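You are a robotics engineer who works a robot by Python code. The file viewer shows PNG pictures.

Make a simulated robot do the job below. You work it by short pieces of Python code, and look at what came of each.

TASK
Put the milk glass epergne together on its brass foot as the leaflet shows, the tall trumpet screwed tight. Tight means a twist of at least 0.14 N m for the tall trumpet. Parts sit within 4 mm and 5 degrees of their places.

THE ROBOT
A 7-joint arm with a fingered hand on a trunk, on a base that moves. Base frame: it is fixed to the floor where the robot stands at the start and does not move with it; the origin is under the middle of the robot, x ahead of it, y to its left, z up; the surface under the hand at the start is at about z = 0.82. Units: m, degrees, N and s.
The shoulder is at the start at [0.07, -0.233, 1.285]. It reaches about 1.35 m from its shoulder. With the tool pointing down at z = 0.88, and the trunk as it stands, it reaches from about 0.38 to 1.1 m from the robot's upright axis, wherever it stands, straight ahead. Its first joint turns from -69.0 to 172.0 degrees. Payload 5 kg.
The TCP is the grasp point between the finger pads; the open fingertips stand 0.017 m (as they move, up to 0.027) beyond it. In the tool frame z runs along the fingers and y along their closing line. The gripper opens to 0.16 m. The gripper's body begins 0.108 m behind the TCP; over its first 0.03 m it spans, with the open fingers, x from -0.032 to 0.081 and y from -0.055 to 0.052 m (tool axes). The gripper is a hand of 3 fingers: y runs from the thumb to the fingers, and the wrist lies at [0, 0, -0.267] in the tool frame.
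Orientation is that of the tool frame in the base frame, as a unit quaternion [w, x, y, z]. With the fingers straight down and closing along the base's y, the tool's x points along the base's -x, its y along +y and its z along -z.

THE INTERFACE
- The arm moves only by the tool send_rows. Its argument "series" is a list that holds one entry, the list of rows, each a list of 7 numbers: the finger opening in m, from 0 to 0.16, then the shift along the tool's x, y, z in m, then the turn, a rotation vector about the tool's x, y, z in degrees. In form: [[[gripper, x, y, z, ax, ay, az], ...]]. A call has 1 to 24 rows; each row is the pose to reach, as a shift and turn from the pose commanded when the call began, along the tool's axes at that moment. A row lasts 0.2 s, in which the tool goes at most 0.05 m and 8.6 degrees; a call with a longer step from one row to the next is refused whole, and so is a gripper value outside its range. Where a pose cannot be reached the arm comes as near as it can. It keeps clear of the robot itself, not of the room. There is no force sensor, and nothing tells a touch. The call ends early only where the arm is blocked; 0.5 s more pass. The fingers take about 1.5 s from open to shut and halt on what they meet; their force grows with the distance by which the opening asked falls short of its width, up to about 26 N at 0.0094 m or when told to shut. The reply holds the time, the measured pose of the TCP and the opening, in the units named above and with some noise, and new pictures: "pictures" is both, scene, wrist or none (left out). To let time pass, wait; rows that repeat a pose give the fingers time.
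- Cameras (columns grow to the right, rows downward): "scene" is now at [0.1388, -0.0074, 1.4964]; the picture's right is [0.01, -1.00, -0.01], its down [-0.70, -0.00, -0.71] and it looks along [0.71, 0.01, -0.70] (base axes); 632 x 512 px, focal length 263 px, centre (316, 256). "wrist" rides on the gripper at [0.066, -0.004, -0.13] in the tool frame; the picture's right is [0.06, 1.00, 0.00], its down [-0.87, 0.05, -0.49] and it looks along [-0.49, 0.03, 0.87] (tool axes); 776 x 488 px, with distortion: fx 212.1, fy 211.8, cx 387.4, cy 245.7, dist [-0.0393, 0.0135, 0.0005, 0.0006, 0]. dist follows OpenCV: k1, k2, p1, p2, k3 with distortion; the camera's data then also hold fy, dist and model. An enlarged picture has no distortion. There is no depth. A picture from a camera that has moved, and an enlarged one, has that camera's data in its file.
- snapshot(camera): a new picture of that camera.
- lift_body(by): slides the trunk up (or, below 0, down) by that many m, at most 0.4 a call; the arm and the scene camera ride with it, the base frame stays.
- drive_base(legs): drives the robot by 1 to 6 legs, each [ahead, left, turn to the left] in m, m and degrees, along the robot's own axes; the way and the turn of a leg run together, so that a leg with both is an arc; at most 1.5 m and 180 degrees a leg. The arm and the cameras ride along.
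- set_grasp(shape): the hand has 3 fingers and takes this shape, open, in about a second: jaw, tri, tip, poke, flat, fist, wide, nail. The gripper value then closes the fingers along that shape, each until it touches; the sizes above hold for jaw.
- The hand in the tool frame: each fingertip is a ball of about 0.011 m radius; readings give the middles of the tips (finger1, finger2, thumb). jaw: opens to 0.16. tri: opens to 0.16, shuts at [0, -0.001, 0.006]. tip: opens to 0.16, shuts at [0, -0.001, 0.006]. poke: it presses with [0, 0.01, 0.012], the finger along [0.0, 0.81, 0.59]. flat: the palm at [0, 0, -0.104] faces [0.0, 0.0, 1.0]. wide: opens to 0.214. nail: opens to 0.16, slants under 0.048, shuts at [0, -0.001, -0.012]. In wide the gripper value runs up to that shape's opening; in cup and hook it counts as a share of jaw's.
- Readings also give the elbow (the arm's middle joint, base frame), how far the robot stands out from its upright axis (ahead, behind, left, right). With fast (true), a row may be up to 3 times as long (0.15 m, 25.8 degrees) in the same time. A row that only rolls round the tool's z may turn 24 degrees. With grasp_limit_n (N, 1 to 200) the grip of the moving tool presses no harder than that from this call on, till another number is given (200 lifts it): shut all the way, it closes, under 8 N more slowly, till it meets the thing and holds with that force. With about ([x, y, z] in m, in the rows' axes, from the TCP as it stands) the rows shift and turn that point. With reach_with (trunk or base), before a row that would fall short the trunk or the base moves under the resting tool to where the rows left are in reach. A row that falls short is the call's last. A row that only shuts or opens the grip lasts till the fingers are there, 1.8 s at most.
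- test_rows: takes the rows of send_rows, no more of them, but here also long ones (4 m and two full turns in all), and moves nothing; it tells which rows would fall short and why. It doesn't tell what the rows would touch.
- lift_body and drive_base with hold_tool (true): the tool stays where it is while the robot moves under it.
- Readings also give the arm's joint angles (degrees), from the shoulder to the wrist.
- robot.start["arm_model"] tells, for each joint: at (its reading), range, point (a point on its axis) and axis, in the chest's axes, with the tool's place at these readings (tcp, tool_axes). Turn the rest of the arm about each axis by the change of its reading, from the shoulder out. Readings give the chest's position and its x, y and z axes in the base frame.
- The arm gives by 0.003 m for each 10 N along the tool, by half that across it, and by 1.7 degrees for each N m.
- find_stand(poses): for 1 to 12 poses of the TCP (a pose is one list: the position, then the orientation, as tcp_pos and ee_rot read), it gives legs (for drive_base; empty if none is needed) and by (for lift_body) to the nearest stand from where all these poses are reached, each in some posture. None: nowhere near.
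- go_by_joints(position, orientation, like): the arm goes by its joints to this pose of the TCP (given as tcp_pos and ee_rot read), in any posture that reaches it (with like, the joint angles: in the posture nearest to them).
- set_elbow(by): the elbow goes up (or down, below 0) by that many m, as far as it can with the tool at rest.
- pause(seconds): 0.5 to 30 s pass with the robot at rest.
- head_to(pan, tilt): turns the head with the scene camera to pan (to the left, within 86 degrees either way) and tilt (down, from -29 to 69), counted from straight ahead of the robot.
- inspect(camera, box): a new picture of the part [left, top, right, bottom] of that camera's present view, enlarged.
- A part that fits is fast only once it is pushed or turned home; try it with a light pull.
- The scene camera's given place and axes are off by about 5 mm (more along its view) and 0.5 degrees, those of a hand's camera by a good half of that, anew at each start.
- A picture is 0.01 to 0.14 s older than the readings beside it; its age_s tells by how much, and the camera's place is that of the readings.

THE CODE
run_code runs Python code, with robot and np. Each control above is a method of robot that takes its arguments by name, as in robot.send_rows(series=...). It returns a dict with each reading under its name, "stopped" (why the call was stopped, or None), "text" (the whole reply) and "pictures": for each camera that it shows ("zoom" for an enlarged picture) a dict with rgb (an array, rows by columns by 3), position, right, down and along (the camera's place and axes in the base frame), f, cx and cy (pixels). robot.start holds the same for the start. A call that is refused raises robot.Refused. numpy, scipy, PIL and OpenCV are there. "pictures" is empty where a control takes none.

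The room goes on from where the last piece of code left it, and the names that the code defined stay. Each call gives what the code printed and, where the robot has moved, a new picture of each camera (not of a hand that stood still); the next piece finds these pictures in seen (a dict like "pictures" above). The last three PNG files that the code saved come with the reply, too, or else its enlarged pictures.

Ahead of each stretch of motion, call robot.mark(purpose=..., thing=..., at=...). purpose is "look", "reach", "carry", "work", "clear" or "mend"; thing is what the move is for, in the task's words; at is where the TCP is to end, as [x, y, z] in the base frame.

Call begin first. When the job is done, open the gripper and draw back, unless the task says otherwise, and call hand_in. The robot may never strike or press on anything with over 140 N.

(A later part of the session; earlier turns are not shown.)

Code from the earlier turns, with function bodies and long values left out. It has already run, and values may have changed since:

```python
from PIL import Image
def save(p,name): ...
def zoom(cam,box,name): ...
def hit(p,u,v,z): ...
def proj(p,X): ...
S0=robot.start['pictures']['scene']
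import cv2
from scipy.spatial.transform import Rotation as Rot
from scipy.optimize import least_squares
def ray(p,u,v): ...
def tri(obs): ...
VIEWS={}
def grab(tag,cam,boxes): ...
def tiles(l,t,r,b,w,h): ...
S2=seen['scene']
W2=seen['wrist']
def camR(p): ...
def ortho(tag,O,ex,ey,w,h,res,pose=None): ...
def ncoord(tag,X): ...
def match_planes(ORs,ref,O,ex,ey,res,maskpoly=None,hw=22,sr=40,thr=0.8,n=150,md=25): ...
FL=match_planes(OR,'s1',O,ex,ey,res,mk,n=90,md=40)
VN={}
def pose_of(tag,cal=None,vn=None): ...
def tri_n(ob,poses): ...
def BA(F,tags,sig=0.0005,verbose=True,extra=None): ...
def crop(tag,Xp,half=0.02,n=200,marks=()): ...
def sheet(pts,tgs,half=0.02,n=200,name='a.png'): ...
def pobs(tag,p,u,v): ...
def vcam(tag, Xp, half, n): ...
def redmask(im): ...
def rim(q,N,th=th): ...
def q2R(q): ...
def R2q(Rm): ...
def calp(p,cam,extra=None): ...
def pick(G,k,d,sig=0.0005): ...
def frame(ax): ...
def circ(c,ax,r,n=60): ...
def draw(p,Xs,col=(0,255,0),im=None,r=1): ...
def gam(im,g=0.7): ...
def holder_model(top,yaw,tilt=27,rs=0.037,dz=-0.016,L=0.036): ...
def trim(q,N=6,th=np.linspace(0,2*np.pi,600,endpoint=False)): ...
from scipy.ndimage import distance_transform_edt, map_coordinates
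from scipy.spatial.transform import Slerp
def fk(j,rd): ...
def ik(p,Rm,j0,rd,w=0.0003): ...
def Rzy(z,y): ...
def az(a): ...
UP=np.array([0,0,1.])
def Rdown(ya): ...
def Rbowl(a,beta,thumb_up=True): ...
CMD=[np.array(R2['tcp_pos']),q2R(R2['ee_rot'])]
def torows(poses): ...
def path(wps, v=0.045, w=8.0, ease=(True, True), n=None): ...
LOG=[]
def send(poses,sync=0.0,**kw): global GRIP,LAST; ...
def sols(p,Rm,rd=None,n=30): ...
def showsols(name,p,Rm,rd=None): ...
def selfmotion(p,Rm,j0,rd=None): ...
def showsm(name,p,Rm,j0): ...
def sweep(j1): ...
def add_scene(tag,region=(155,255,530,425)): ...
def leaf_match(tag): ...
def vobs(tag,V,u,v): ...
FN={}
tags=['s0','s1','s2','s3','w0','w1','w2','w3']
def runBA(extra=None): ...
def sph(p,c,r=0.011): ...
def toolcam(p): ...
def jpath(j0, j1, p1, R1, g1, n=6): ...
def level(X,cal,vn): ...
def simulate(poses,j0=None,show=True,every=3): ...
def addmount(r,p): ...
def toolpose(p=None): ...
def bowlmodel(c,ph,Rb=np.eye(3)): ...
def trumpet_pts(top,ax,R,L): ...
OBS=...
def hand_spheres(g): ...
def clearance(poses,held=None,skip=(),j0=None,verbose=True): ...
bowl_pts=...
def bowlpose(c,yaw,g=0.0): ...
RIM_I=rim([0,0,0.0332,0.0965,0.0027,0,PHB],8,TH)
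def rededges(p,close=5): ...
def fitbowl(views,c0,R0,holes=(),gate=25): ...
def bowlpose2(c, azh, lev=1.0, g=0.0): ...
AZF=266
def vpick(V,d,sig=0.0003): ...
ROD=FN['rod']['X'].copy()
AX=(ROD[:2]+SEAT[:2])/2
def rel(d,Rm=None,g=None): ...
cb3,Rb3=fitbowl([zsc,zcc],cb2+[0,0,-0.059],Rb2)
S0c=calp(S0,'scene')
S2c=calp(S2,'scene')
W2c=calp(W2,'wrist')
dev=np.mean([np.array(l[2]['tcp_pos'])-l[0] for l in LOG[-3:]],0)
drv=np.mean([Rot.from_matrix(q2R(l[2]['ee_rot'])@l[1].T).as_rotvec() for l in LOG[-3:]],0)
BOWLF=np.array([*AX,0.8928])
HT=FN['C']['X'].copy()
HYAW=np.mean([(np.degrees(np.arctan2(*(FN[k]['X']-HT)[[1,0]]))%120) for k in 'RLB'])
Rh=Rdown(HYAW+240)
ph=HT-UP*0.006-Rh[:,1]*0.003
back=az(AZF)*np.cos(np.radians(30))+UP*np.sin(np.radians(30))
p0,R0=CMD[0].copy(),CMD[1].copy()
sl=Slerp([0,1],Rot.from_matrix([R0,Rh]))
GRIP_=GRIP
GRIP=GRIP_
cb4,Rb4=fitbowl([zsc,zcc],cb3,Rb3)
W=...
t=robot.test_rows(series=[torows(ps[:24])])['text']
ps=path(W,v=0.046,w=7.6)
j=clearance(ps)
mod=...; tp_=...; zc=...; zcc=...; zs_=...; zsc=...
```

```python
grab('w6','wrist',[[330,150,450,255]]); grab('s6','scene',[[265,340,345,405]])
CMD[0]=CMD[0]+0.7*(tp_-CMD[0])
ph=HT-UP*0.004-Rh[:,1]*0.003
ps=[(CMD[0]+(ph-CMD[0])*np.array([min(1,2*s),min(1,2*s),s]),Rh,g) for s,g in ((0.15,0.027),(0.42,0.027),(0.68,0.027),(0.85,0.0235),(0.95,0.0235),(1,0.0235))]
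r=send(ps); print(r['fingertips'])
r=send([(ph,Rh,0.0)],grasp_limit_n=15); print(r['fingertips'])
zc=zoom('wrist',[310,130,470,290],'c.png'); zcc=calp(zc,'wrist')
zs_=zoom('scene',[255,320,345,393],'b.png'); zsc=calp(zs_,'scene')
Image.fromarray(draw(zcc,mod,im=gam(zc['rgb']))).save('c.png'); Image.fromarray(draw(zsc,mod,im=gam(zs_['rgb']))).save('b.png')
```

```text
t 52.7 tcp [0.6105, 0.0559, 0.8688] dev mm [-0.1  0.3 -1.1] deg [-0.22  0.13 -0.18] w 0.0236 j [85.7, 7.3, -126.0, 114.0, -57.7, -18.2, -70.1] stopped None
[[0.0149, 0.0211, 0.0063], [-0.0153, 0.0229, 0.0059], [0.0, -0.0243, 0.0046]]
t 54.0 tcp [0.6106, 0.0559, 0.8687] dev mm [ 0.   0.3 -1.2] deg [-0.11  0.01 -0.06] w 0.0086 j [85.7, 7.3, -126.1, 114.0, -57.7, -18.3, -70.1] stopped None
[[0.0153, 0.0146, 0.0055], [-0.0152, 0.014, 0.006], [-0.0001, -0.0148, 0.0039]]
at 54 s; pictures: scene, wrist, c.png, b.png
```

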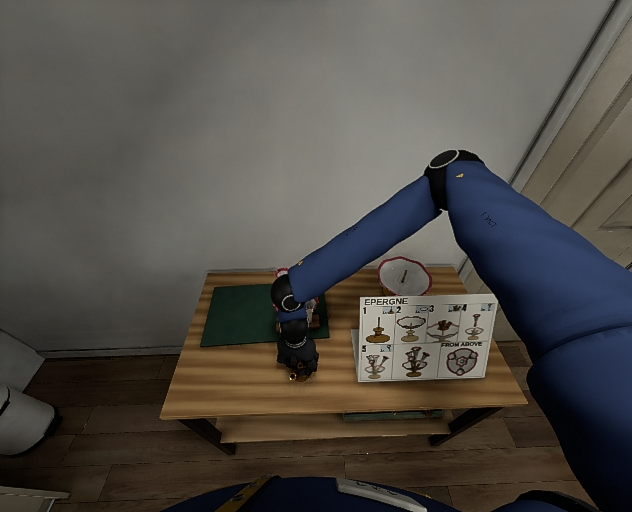

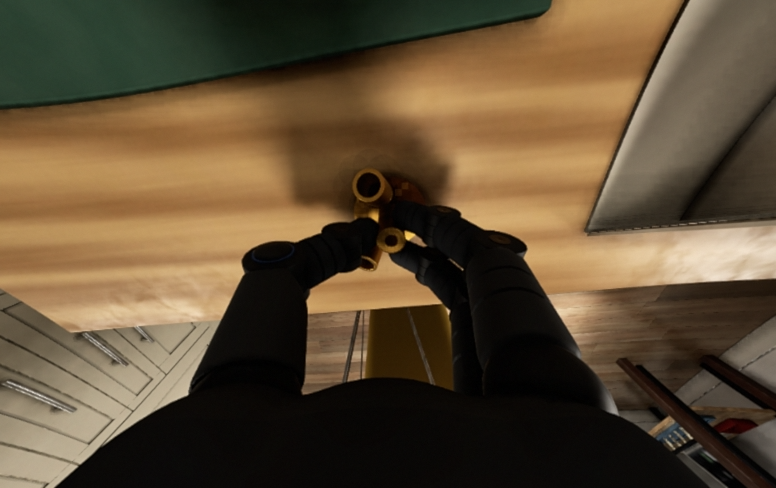

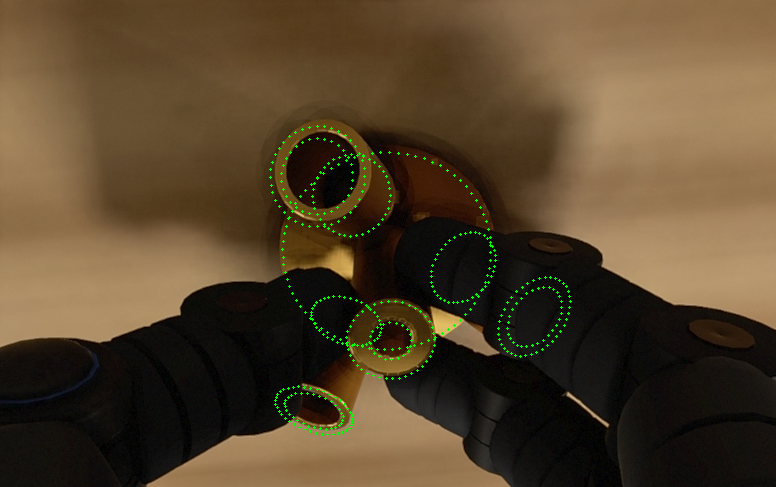

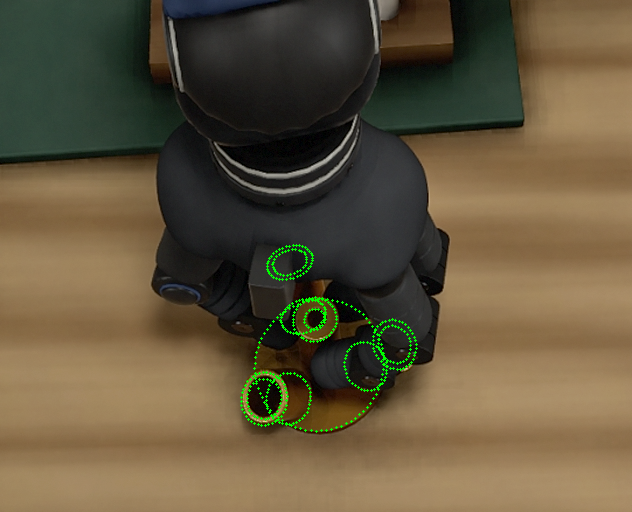

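```python
tp_,Rt_,pc=toolpose()
HT_T=Rt_.T@(HT-tp_); print(HT_T)
held=(np.vstack(holder_model(HT,HYAW,25,L=0.034))-tp_)@Rt_
YF=302.5; Rf=Rdown(YF); pf=np.array([*AX,ROD[2]+0.056+0.018])-Rf@HT_T
W=[(ph+[0.002,-0.001,0.05],Rh,0),(np.array([0.645,0.035,1.04]),Rdown(268),0),(np.array([0.74,-0.025,1.125]),Rdown(278),0),(np.array([0.865,-0.18,1.135]),Rdown(292),0),(pf+[-0.008,0.02,0.035],Rdown(301),0),(pf,Rf,0)]
ps=path(W,v=0.04,w=6); j=clearance(ps,held,skip=('holder',))
t=robot.test_rows(series=[torows(ps[:24])])['text']; print(t)
if t.startswith('every') and len(ps)<=24:
    robot.mark(purpose='carry',thing='brass holder',at=[float(v) for v in pf-UP*0.087])
    r=send(ps); print(r['fingertips']); del OBS['holder']
    tp_,Rt_,pc=toolpose()
    zc=zoom('wrist',[310,130,470,290],'c.png'); zcc=calp(zc,'wrist')
    zs_=zoom('scene',[365,225,455,298],'b.png'); zsc=calp(zs_,'scene')
    mod=[tp_+held@Rt_.T,circ(ROD-UP*0.0012,UP,0.004,16),circ([*AX,0.893],UP,0.004,16)]
    Image.fromarray(draw(zcc,mod,im=gam(zc['rgb']))).save('c.png'); Image.fromarray(draw(zsc,mod,im=gam(zs_['rgb']),r=0)).save('b.png')
```

```text
[-0.0002  0.0036 -0.0052]
rows 21 max dj 7.6 err 0.0 end j [ 106.   37. -135.   91.  -54.   12. -160.] | held-table 19@0, held-rod 35@20, hand-table 48@0, held-leaf 48@10, hand-rod 54@20, hand-leaf 59@10, hand-wall 62@20, hand-FR 67@0, held-FR 75@5, hand-FL 76@0, arm-wall 79@20
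every row is in reach
fingertips at the last pose, as now bent (base frame): [[0.964, -0.349, 1.025], [0.939, -0.365, 1.025], [0.937, -0.333, 1.027]]
t 58.9 tcp [0.9427, -0.345, 1.0305] dev mm [-1.3 -0.3 -0.6] deg [-0.11 -0.03 -0.34] w 0.0075 j [104.0, 38.7, -130.7, 91.2, -58.0, 9.8, -160.7] stopped None
[[0.0148, 0.0147, 0.006], [-0.0151, 0.0136, 0.0058], [-0.0001, -0.0148, 0.0039]]
at 59 s; pictures: scene, wrist, c.png, b.png
```

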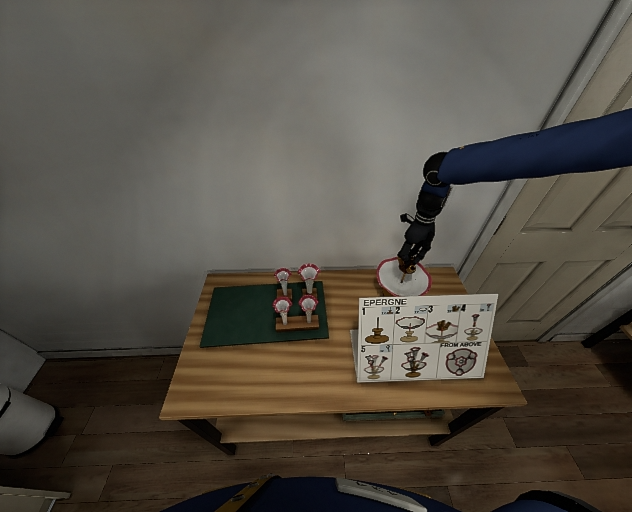

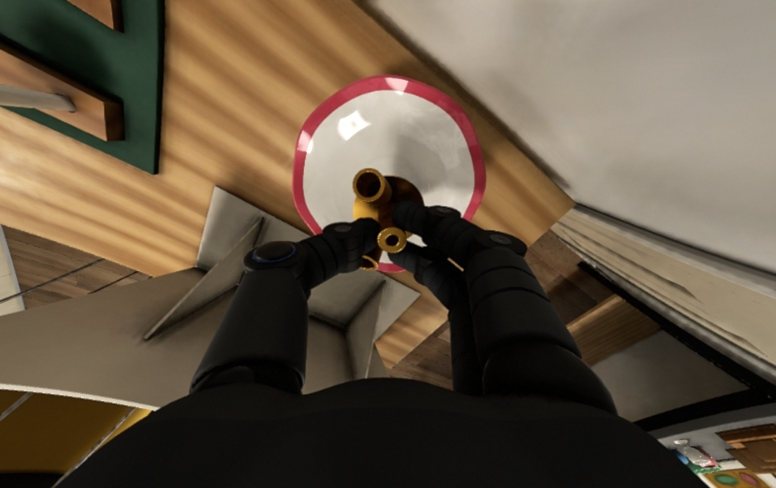

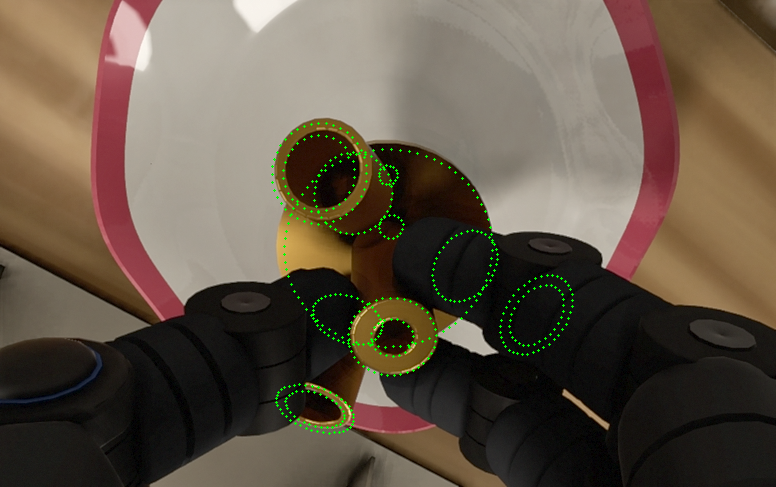

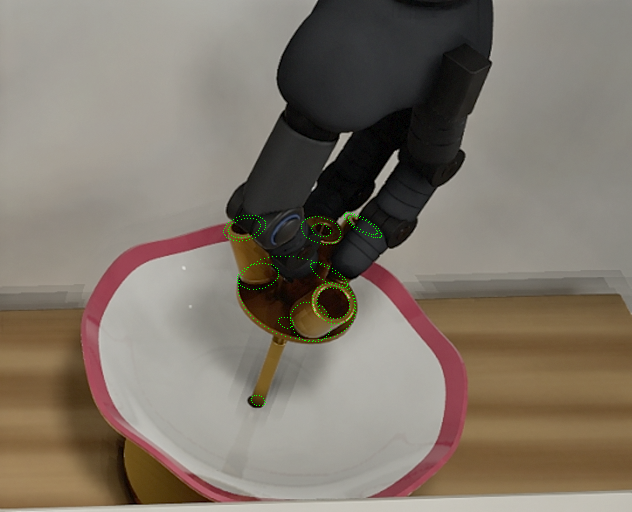

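```python
from scipy.ndimage import gaussian_filter
def edge_search(V,P2,N2,k,thr=4.0):
    if 'sm' not in V: V['sm']=gaussian_filter(gam(V['rgb']).astype(np.float32),(1.0,1.0,0))
    im=V['sm']; s=np.arange(-k-1,k+1.01,0.5)
    U=P2[:,None,0]+s*N2[:,None,0]; Wv=P2[:,None,1]+s*N2[:,None,1]
    prof=np.stack([map_coordinates(im[...,c],[Wv,U],order=1,mode='nearest') for c in range(3)],-1)
    g=np.linalg.norm(prof[:,2:]-prof[:,:-2],axis=-1)/np.sqrt(3); s=s[1:-1]
    i=(g*(1-0.25*(s/k)**2)).argmax(1); ok=(i>0)&(i<len(s)-1); i=np.clip(i,1,len(s)-2); n=np.arange(len(i))
    a,b,c=g[n,i-1],g[n,i],g[n,i+1]; d=np.clip(0.5*(a-c)/np.minimum(a-2*b+c,-1e-6),-1,1)
    H,Wd=im.shape[:2]; ok&=(b>thr)&(P2[:,0]>k+2)&(P2[:,0]<Wd-k-3)&(P2[:,1]>k+2)&(P2[:,1]<H-k-3)
    # drop edges next to the dark grey fingers or unseen parts
    for off in (-5,5):
        col=prof[n,np.clip(i+1+off,0,prof.shape[1]-1)]; ok&=~((col.max(1)<V.get('dark',85))&(col[:,2]>0.78*col[:,0]))
    return P2+(s[i]+0.5*d)[:,None]*N2,ok
def movecam(V,n):
    R0=np.c_[V['right'],V['down'],V['along']]; Rm=R0@Rot.from_rotvec(n[3:]).as_matrix(); q=dict(V); q.update(position=V['position']+R0@n[:3],right=Rm[:,0],down=Rm[:,1],along=Rm[:,2]); return q
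def edgefit(model,x0,scale,prior=None,ks=(10,6,4,3),show=None,fs=0.7):
    # model(x) -> list of (view, curve Nx3, visible mask or None)
    x=np.array(x0,float); scale=np.array(scale,float)
    for k in ks:
        D=[]
        for V,C,vis in model(x):
            P2=proj(V,C); T2=np.gradient(P2,axis=0); T2/=np.linalg.norm(T2,axis=1)[:,None]+1e-9; N2=np.c_[-T2[:,1],T2[:,0]]
            Q,ok=edge_search(V,P2,N2,k)
            if vis is not None: ok&=vis
            D.append((Q,N2,ok))
        def f(x):
            out=[((proj(V,C)-Q)*N2).sum(1)[ok]/fs for (V,C,_),(Q,N2,ok) in zip(model(x),D)]
            e=np.concatenate(out); c=max(1,k/4); e=np.sign(e)*c*np.sqrt(np.log1p((e/c)**2))*0.5
            return np.r_[e,prior(x) if prior else []]
        s=least_squares(f,x,x_scale=scale); x=s.x
    sd=np.sqrt(np.diag(np.linalg.pinv(s.jac.T@s.jac)))
    if show:
        ims={}
        for (V,C,_),(Q,N2,ok) in zip(model(x),D):
            key=id(V['rgb']); im=ims.setdefault(key,gam(V['rgb']).copy()); P2=proj(V,C); e=np.abs(((P2-Q)*N2).sum(1))
            for (u,v),o,ee in zip(P2,ok,e):
                if abs(u)<4000 and abs(v)<4000 and o: cv2.circle(im,(int(round(u)),int(round(v))),1,(0,255,0) if ee<1.2 else (255,0,0),-1)
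        L=list(ims.values()); h=max(i.shape[0] for i in L); L=[np.pad(i,((0,h-i.shape[0]),(0,0),(0,0))) for i in L]
        Image.fromarray(np.hstack(L)).save(show)
    return x,sd
def cyl_hit(c,X,a,b,r):
    # True where the sight line from c to X passes through the solid cylinder a-b
    t=np.linspace(0.002,0.09,45); d=c-X; d/=np.linalg.norm(d,axis=1)[:,None]; Q=X[:,None]+t[None,:,None]*d[:,None]
    L=np.linalg.norm(b-a); u=(b-a)/L; h=(Q-a)@u; rr=np.linalg.norm(Q-a-h[...,None]*u,axis=-1)
    return ((h>0)&(h<L-0.0003)&(rr<r-0.0003)).any(1)
HG=np.array([0.0369,-0.0167,25.0,0.011,0.0083,0.010,0.031,-0.0525])
def holder_curves(V,top,Rm,G,L=0.034,vis=True):
    rs,dz,tilt,ro,ri,rt,rp,zp=G; up=Rm[:,2]; cyl=[(top-up*0.053,top,rt)]; cur=[circ(top,up,rt,50),circ(top+up*zp,up,rp,120)]; axes=[(top,up,rt,0.006,0.045)]
    for k in range(3):
        e=Rm@az(120*k); ax=e*np.sin(np.radians(tilt))+up*np.cos(np.radians(tilt)); c=top+e*rs+up*dz
        cyl.append((c-ax*L,c,ro)); cur+=[circ(c,ax,ro,50),circ(c,ax,ri,40)]; axes.append((c,ax,ro,0.003,0.03))
    for c,ax,r_,h0,h1 in axes:
        n=np.cross(ax,V['position']-c); 
        if np.linalg.norm(n)<0.25*np.linalg.norm(V['position']-c): n=np.cross(ax,V['position']-c+1e-6)
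        n/=np.linalg.norm(n)
        for sg in(1,-1): cur.append(c+sg*n*r_-np.linspace(h0,h1,16)[:,None]*ax)
    out=[]
    for i,C in enumerate(cur):
        m=None
        if vis:
            m=np.ones(len(C),bool)
            for a,b,r_ in cyl: m&=~cyl_hit(V['position'],C,a,b,r_)
            if i==1: m&=((C-C.mean(0))@(V['position']-C.mean(0))<0.15*rp*np.linalg.norm(V['position']-C.mean(0)))|V.get('allplate',False)
        out.append((V,C,m))
    return out
Vg=[vcam(t,HT-UP*0.025,0.056,560) for t in ('w6','w3','w0','s0')]
class Vis:
    pass
def mk_model(fn):
    cache={}
    def m(x):
        key=tuple(np.round(x/ (np.array(m.scale)*3)).astype(int))
        if key not in cache: 
            out=fn(x,True); cache[key]=[o[2] for o in out]; return out
        return [(V,C,v) for (V,C,_),v in zip(fn(x,False),cache[key])]
    return m
def fn(x,vis):
    out=[]
    for i,V in enumerate(Vg):
        out+=holder_curves(movecam(V,np.r_[x[12+3*i:15+3*i],0,0,0]),x[:3],Rot.from_euler('z',x[3],degrees=True).as_matrix(),x[4:12],vis=vis)
    return out
sc=[.001]*3+[1]+[.001,.001,1,.001,.001,.001,.001,.001]+[.001]*12
m=mk_model(fn); m.scale=sc
for V in Vg: edge_search(V,np.zeros((2,2)),np.ones((2,2)),3)
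x,sd=edgefit(m,np.r_[HT,HYAW,HG,np.zeros(12)],sc,prior=lambda x:x[12:]/0.0004,show='a.png',ks=(7,4,3))
print(x[:4],x[4:12],sd[4:12],x[12:]*1000); HG=x[4:12].copy()
```

```text
[ 0.6103  0.0527  0.8741 22.996 ] [ 0.037  -0.0163 27.5556  0.0111  0.0084  0.01    0.0321 -0.051 ] [0.     0.0001 0.1205 0.     0.     0.     0.     0.0002] [ 0.0057 -0.1934  0.2012  0.0633  0.0245  0.3549  0.3424  0.1543 -0.1044  0.0753 -0.1081 -0.1959]
at 59 s; pictures: none, as the robot has not moved
```

View /workdir/runs/start0/a.png

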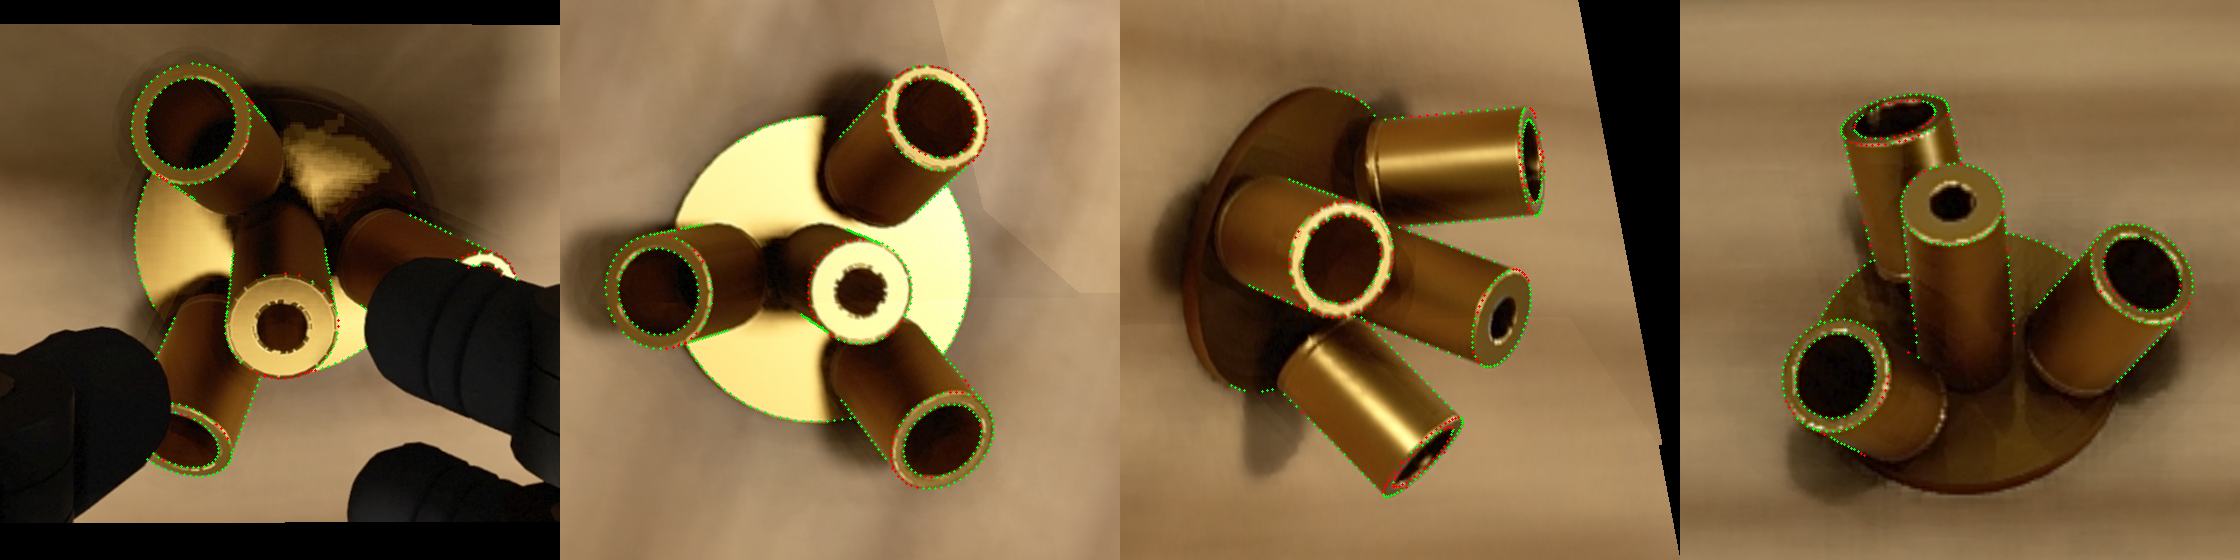

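```python
_hc=holder_curves
def holder_curves2(V,top,Rm,G,vis=True):
    out=_hc(V,top,Rm,G,vis=vis); C=circ(top-Rm[:,2]*0.0552,Rm[:,2],G[6],120); m=None
    if vis:
        c=C.mean(0); h=V['position']-c; h-=Rm[:,2]*(h@Rm[:,2]); h/=np.linalg.norm(h); m=((C-c)@h>0.45*G[6])
        for k in range(3):
            e=Rm@az(120*k); ax=e*np.sin(np.radians(G[2]))+Rm[:,2]*np.cos(np.radians(G[2])); cc=top+e*G[0]+Rm[:,2]*G[1]; m&=~cyl_hit(V['position'],C,cc-ax*0.034,cc,G[3])
    return out+[(V,C,m)]
def fix_scene(tag):
    # this stop's scene camera pose from the leaflet
    n=leaf_match(tag); fs=[f for f in FL if tag in f['ob']]
    if 'XB' not in FL[0]:
        for f in FL: 
            ob={t:v for t,v in f['ob'].items() if t in tags}; f['XB']=tri_n(ob,{t:pose_of(t) for t in ob})
    Xs=np.array([f['XB'] for f in fs]); xy=np.array([f['ob'][tag] for f in fs]); pr=np.r_[[.0003]*3,np.radians([.02]*3)]
    def f(x):
        c,Rm=pose_of(tag,None,{tag:x}); Y=(Xs-c)@Rm; return np.r_[((Y[:,:2]/Y[:,2:]-xy)/0.0003).ravel(),x/pr]
    s=least_squares(f,np.zeros(6),x_scale=pr,loss='soft_l1'); VN[tag]=s.x; print(tag,n,(s.x[:3]*1000).round(2),np.degrees(s.x[3:]).round(3))
def look(n,wbox=(290,60,500,300),sbox=(345,205,530,390)):
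    VIEWS.pop(f's{n}',None);VIEWS.pop(f'w{n}',None)
    add_scene(f's{n}',sbox); fix_scene(f's{n}'); grab(f'w{n}','wrist',tiles(*wbox,129,81))
look(7)
top0=tp_+Rt_@HT_T; Rh0=Rot.from_euler('z',YF,degrees=True).as_matrix()
Vs=vcam('s7',top0-UP*0.05,0.125,1000); Vw=vcam('w7',top0-UP*0.03,0.085,900)
for V in (Vs,Vw): edge_search(V,np.zeros((2,2)),np.ones((2,2)),3)
def bowl_curves(V,c,yaw):
    Rm=Rot.from_euler('z',yaw,degrees=True).as_matrix(); return [(V,c+RIM_I[::4]@Rm.T,None)]
BYAW=np.degrees(np.arctan2(Rb4[1,0],Rb4[0,0]))
def rod_curves(V,z0,z1,axy=None):
    a=np.array([*(AX if axy is None else axy),0.]); n=np.cross(UP,V['position']-a); n/=np.linalg.norm(n)
    return [(V,a+sg*n*0.004+np.linspace(z0,z1,30)[:,None]*UP,None) for sg in (1,-1)]
def fn(x,vis):
    Rm=Rot.from_rotvec(x[3:6]).as_matrix()@Rh0; W_=movecam(Vw,x[6:12]); c=np.array([x[12],x[13],x[15]])
    return holder_curves2(Vs,x[:3],Rm,HG,vis)+holder_curves2(W_,x[:3],Rm,HG,vis)+bowl_curves(Vs,c,x[14])+bowl_curves(W_,c,x[14])+rod_curves(Vs,0.9,0.94,AX+x[16:18])
sc=[.001]*3+[.01]*3+[.001]*3+[.002]*3+[.001,.001,1,.001,.001,.001]; m=mk_model(fn); m.scale=sc
x,sd=edgefit(m,np.r_[top0,np.zeros(9),cb4[:2],BYAW,0.8928,0,0],sc,prior=lambda x:np.r_[x[6:9]/0.0007,x[9:12]/0.0013,(x[15]-0.8928)/0.0003,x[16:]/0.0005],show='a.png',ks=(12,7,4,3))
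Rm=Rot.from_rotvec(x[3:6]).as_matrix()@Rh0; topH=x[:3]; botH=topH-Rm[:,2]*0.0552
print('top',topH,'axis',Rm[:,2],'rot',np.degrees(x[3:6]),'bottom off mm',(botH[:2]-AX)*1000,'gap',botH[2]-ROD[2],'sd',sd[:3]*1000,np.degrees(sd[3:6]))
print('cam',x[6:9]*1000,np.degrees(x[9:12]),'bowl',x[12:16],'rod',x[16:]*1000)
```

```text
s7 90 [ 0.02  0.08 -0.07] [0.008 0.    0.001]
top [ 0.944  -0.3496  1.0366] axis [-0.001  -0.0355  0.9994] rot [ 2.0338 -0.0265 -1.8769] bottom off mm [-1.6671  0.2727] gap 0.019135321975644493 sd [0.2273 0.1261 0.2416] [0.0878 0.0954 0.0734]
cam [0.8425 1.2596 0.1731] [0.072  0.0868 0.0585] bowl [ 0.9453 -0.3469 77.5247  0.8923] rod [-0.0967 -0.249 ]
at 59 s; pictures: a.png
```

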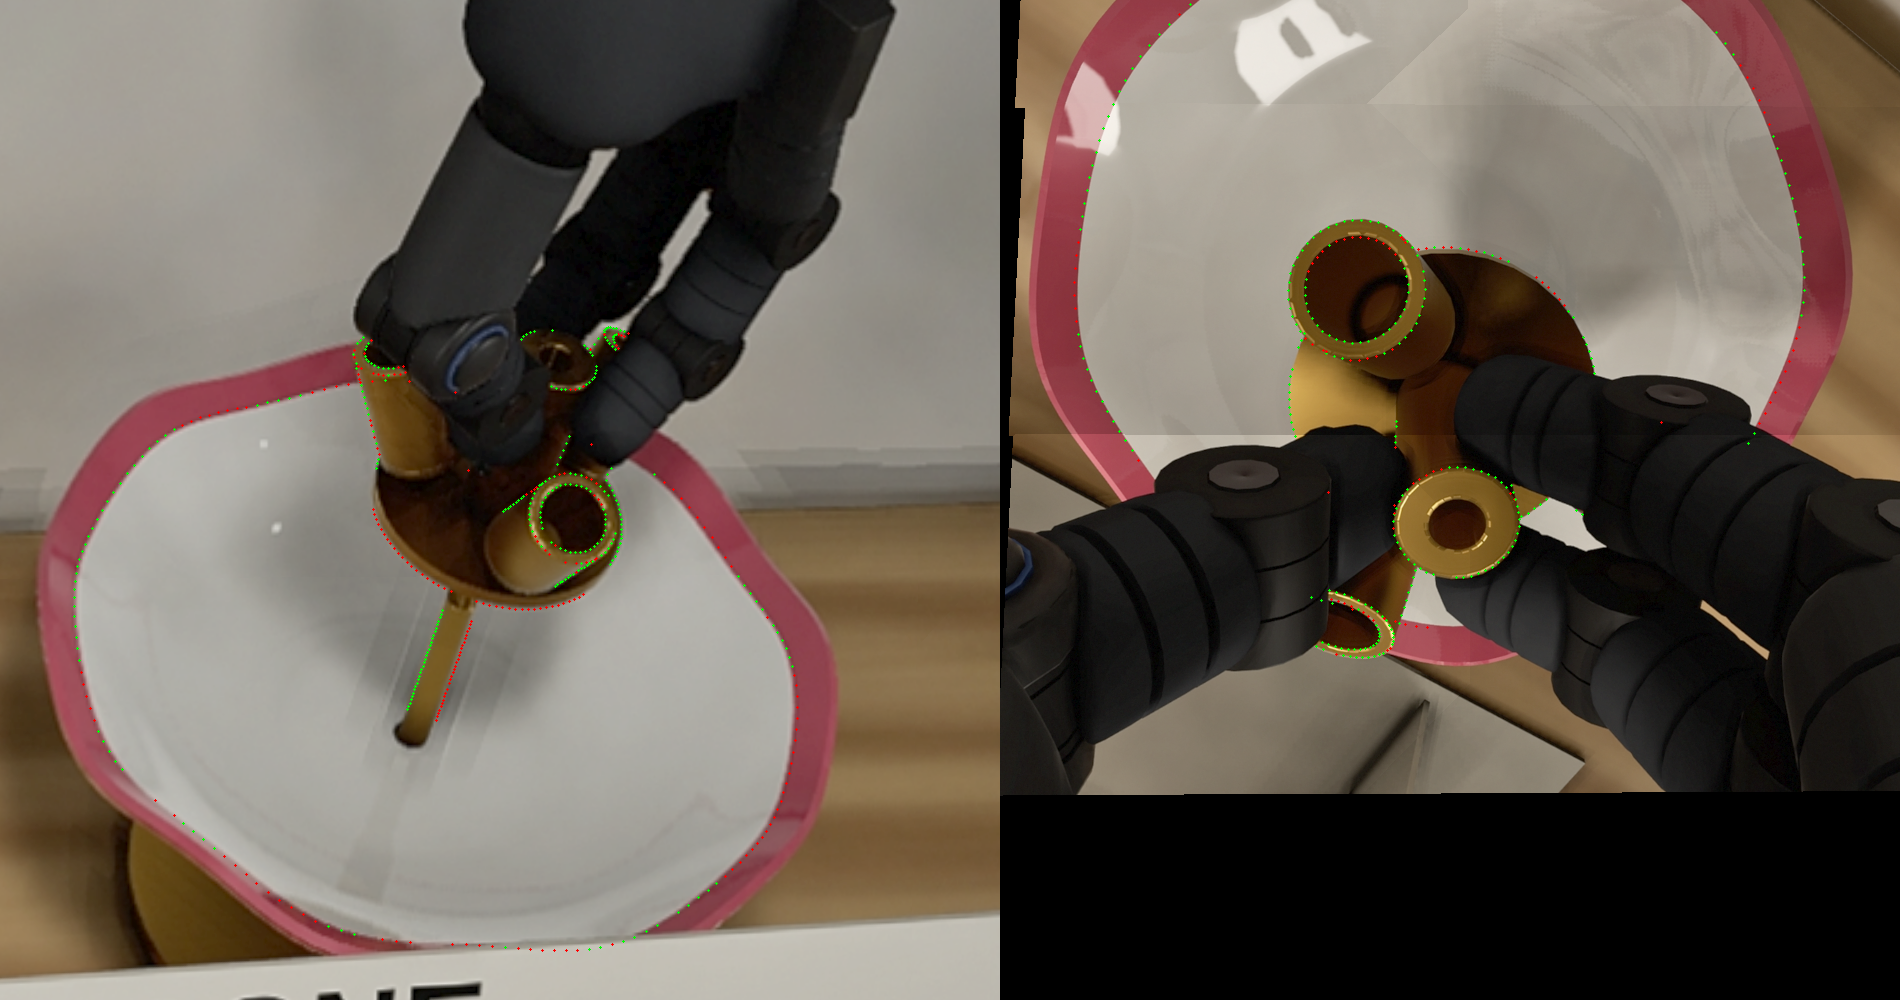

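View /workdir/runs/start0/a.png

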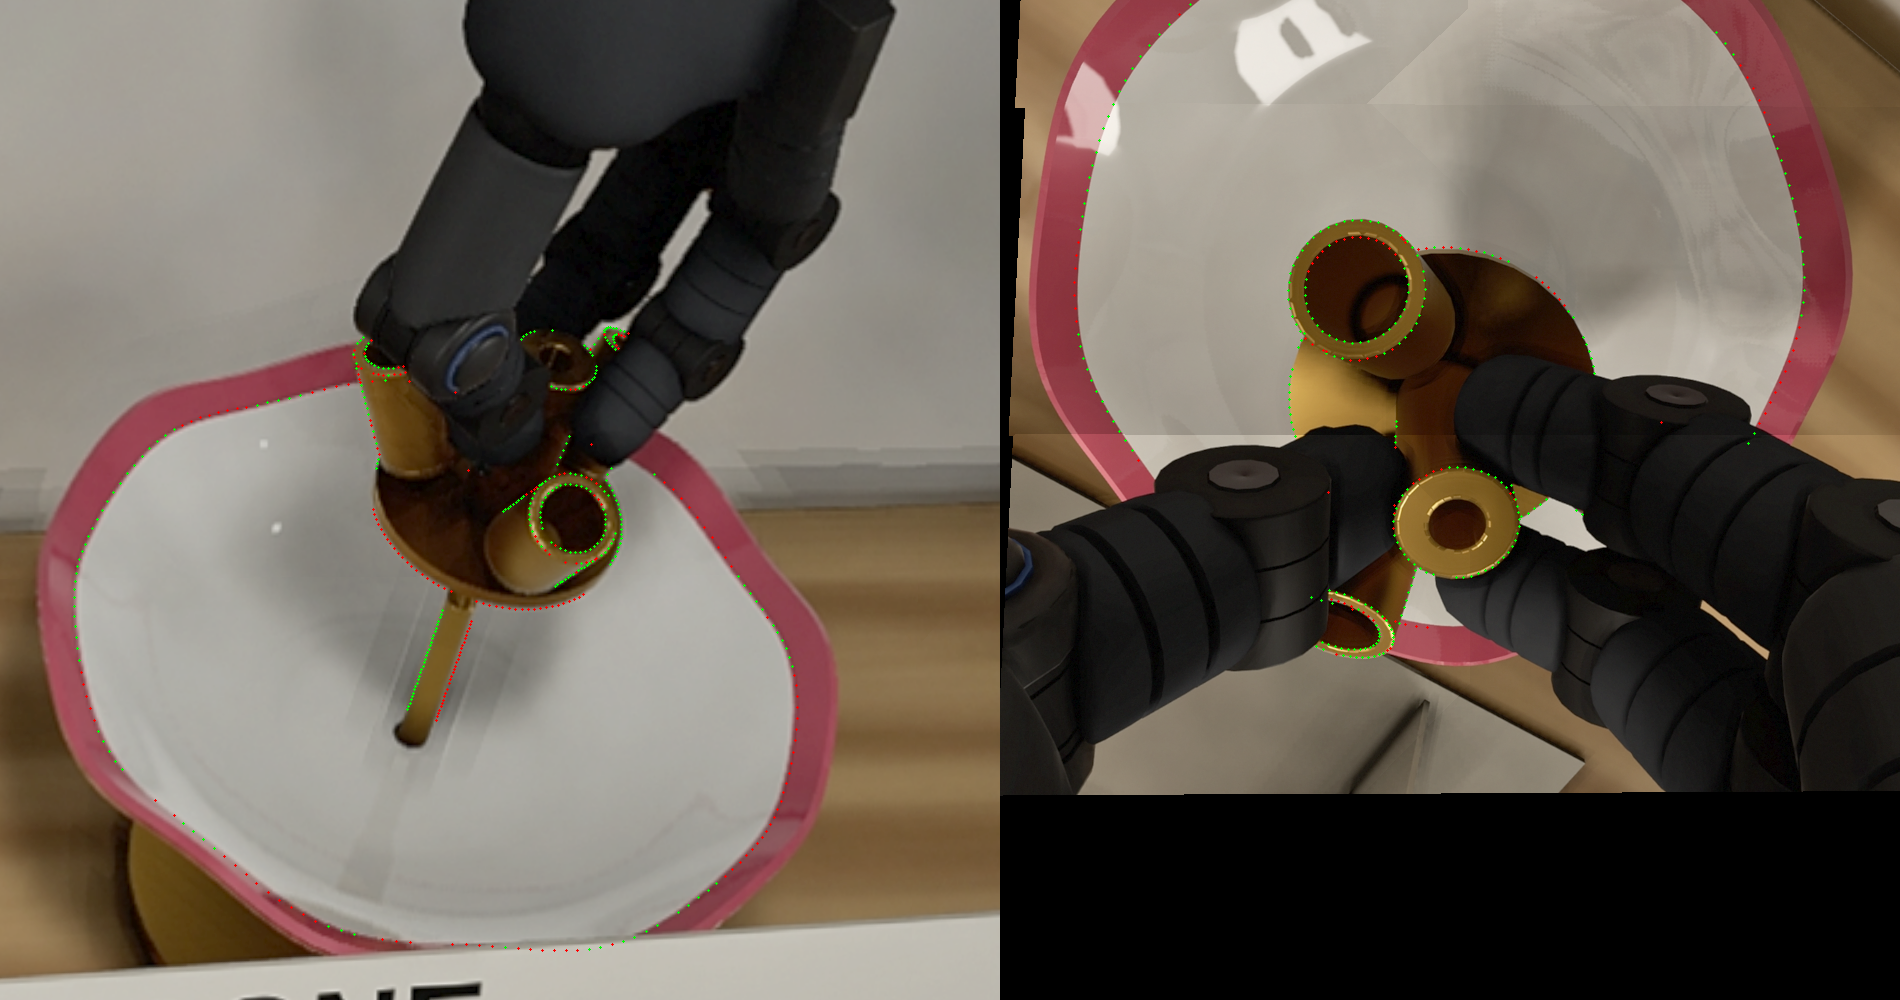

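```python
def align_rot(a,b):
    v=np.cross(a,b); s=np.linalg.norm(v); return v*(np.arctan2(s,a@b)/s if s>1e-9 else 0)
def about(pivot,rv,shift,s=1.0,g=None):
    Rr=Rot.from_rotvec(np.array(rv)*s).as_matrix()
    return (pivot+Rr@(CMD[0]-pivot)+np.array(shift)*s,Rr@CMD[1],GRIP if g is None else g)
rv=align_rot(Rm[:,2],UP); sh=np.array([*(AX-botH[:2]),-0.014])
ps=[about(botH,rv,sh,s) for s in (0.3,0.7,1.0)]
r=send(ps)
Rh0=Rot.from_rotvec(rv).as_matrix()@Rm; top0=botH+sh+UP*0.0552; BP=x[12:16].copy()
def measure_holder(n,top0,Rh0,rod=(0.9,0.925)):
    look(n)
    Vs=vcam(f's{n}',top0-UP*0.05,0.125,1000); Vw=vcam(f'w{n}',top0-UP*0.03,0.09,900)
    for V in (Vs,Vw): edge_search(V,np.zeros((2,2)),np.ones((2,2)),3)
    def fn(x,vis):
        Rm=Rot.from_rotvec(x[3:6]).as_matrix()@Rh0; W_=movecam(Vw,x[6:12]); c=np.array([x[12],x[13],x[15]])
        return holder_curves2(Vs,x[:3],Rm,HG,vis)+holder_curves2(W_,x[:3],Rm,HG,vis)+bowl_curves(Vs,c,x[14])+bowl_curves(W_,c,x[14])
    sc=[.001]*3+[.01]*3+[.001]*3+[.002]*3+[.001,.001,1,.001]; m=mk_model(fn); m.scale=sc
    x,sd=edgefit(m,np.r_[top0,np.zeros(9),BP],sc,prior=lambda x:np.r_[x[6:9]/0.0007,x[9:12]/0.0013,(x[15]-0.8926)/0.0003],show='a.png',ks=(12,7,4,3))
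    Rm=Rot.from_rotvec(x[3:6]).as_matrix()@Rh0; topH=x[:3]; botH=topH-Rm[:,2]*0.0552
    print('top',topH,'axis',Rm[:,2],'yaw',np.degrees(np.arctan2(Rm[1,0],Rm[0,0])),'bottom off mm',(botH[:2]-AX)*1000,'gap',botH[2]-ROD[2])
    print('cam',x[6:9]*1000,np.degrees(x[9:12]),'bowl',x[12:16])
    return topH,botH,Rm
topH,botH,Rm=measure_holder(8,top0,Rh0)
```

```text
t 59.9 tcp [0.9467, -0.3431, 1.0166] dev mm [ 1.   0.2 -0.3] deg [ 0.11 -0.03 -0.34] w 0.0075 j [103.0, 37.1, -131.1, 90.1, -58.4, 8.8, -160.2] stopped None
s8 90 [-0.03  0.07 -0.05] [ 0.006 -0.    -0.003]
top [ 0.947  -0.3479  1.0229] axis [ 0.0019 -0.0026  1.    ] yaw -59.48163841913758 bottom off mm [1.2279 0.0986] gap 0.005412117585629983
cam [ 1.0104  1.6822 -1.113 ] [0.0678 0.1    0.0689] bowl [ 0.9452 -0.3471 78.8729  0.8919]
at 60 s; pictures: scene, wrist, a.png
```

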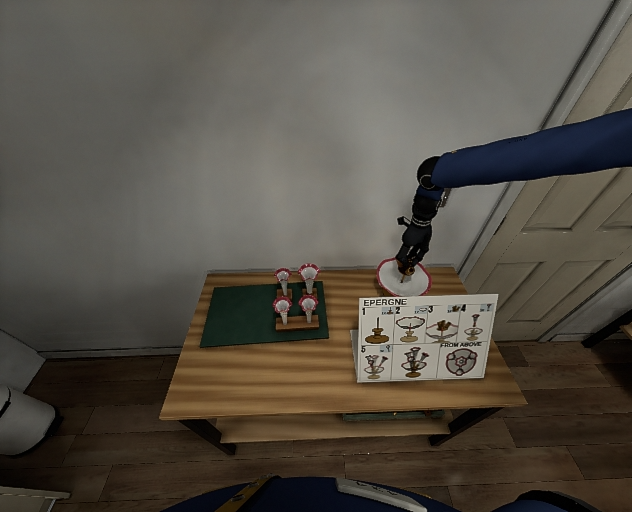

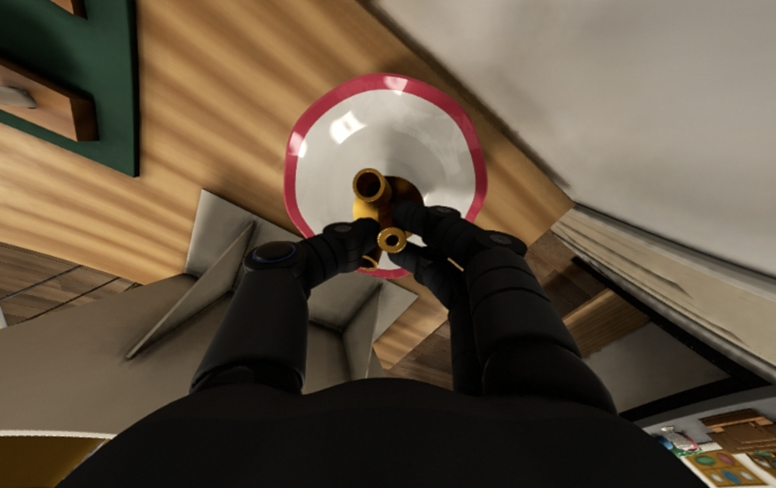

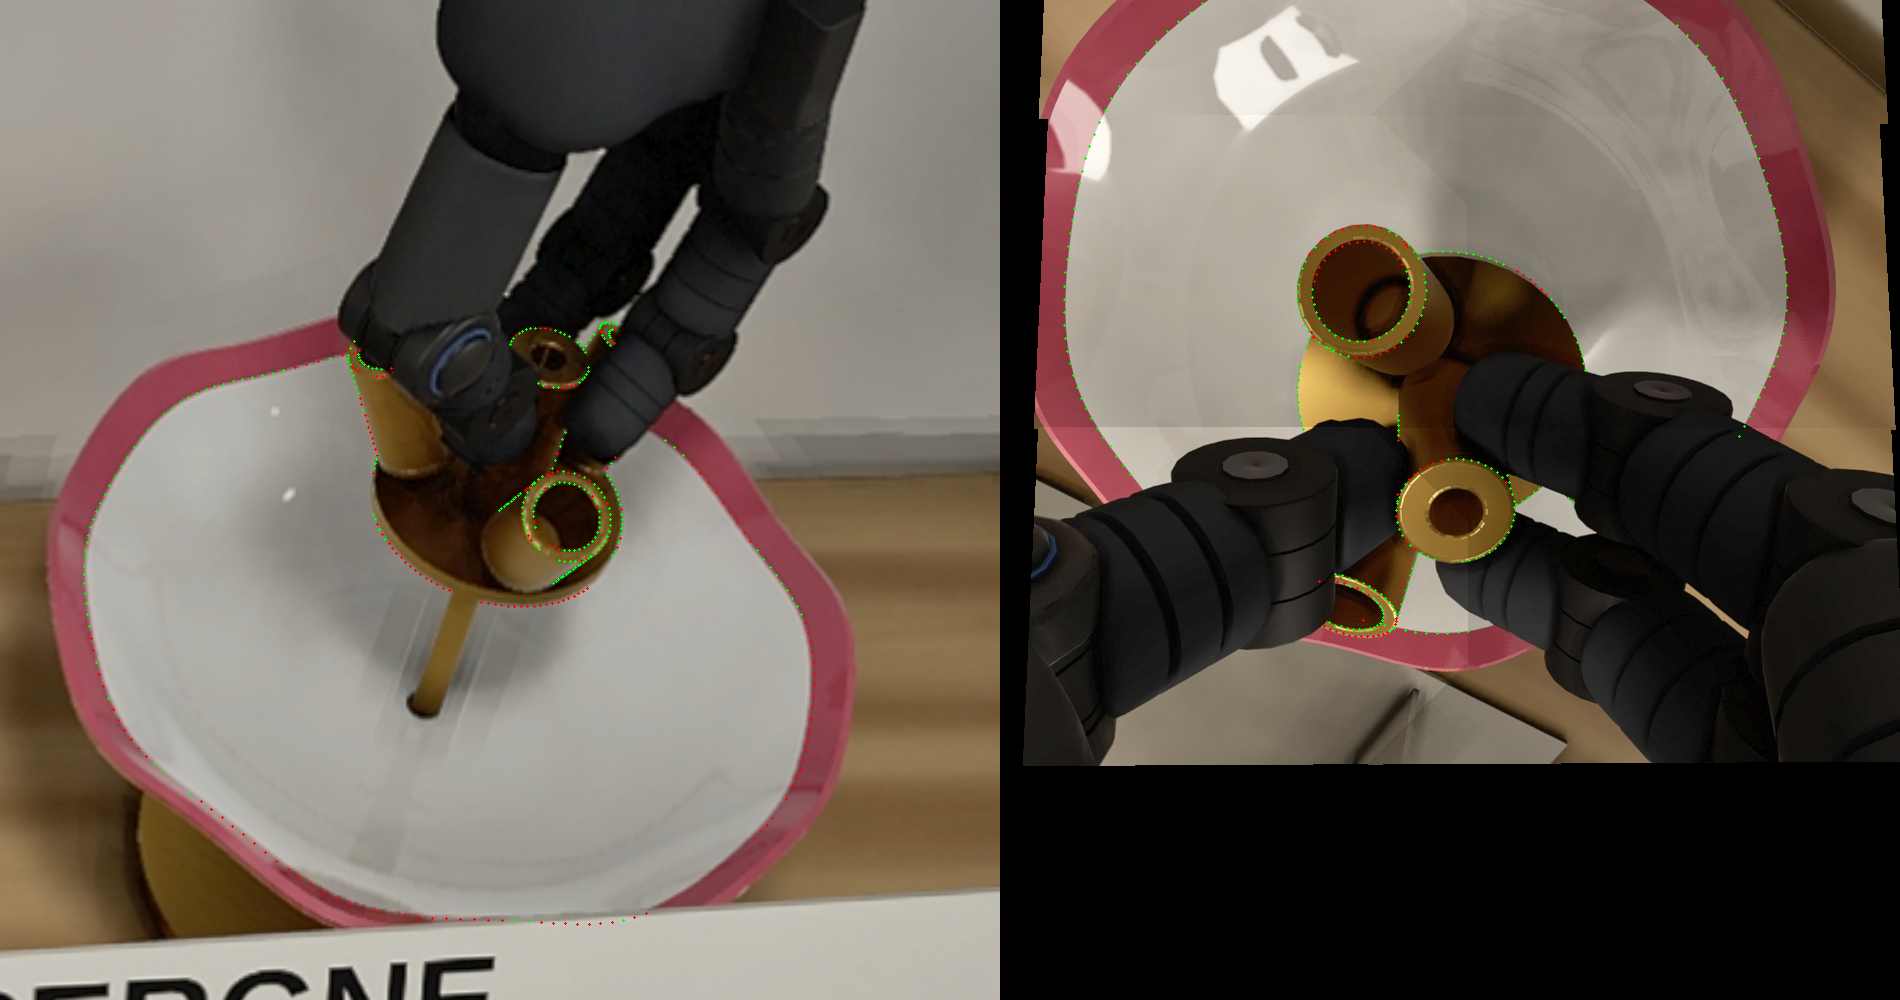

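```python
ps=[rel([-0.001,-0.0001,-s]) for s in (0.001,0.003,0.005,0.007,0.009,0.012,0.015)]
r=send(ps); print(r['fingertips'])
topH,botH,Rm=measure_holder(9,topH+[-0.001,0,-0.015],Rm)
```

```text
t 61.8 tcp [0.9464, -0.3434, 1.0023] dev mm [ 1.7 -0.   0.4] deg [ 0.22  0.   -0.34] w 0.0074 j [101.8, 36.9, -131.2, 89.5, -57.6, 8.2, -160.4] stopped None
[[0.0148, 0.0137, 0.0064], [-0.0151, 0.0136, 0.0058], [-0.0001, -0.0148, 0.0039]]
s9 90 [0.03 0.08 0.01] [ 0.008  0.002 -0.003]
top [ 0.9469 -0.3479  1.0074] axis [0.0142 0.0093 0.9999] yaw -59.510670560071475 bottom off mm [ 0.4354 -0.4956] gap -0.010062529559835665
cam [ 0.2597  1.276  -1.2996] [0.0559 0.1337 0.0733] bowl [ 0.9456 -0.3474 79.5679  0.8917]
at 62 s; pictures: scene, wrist, a.png
```

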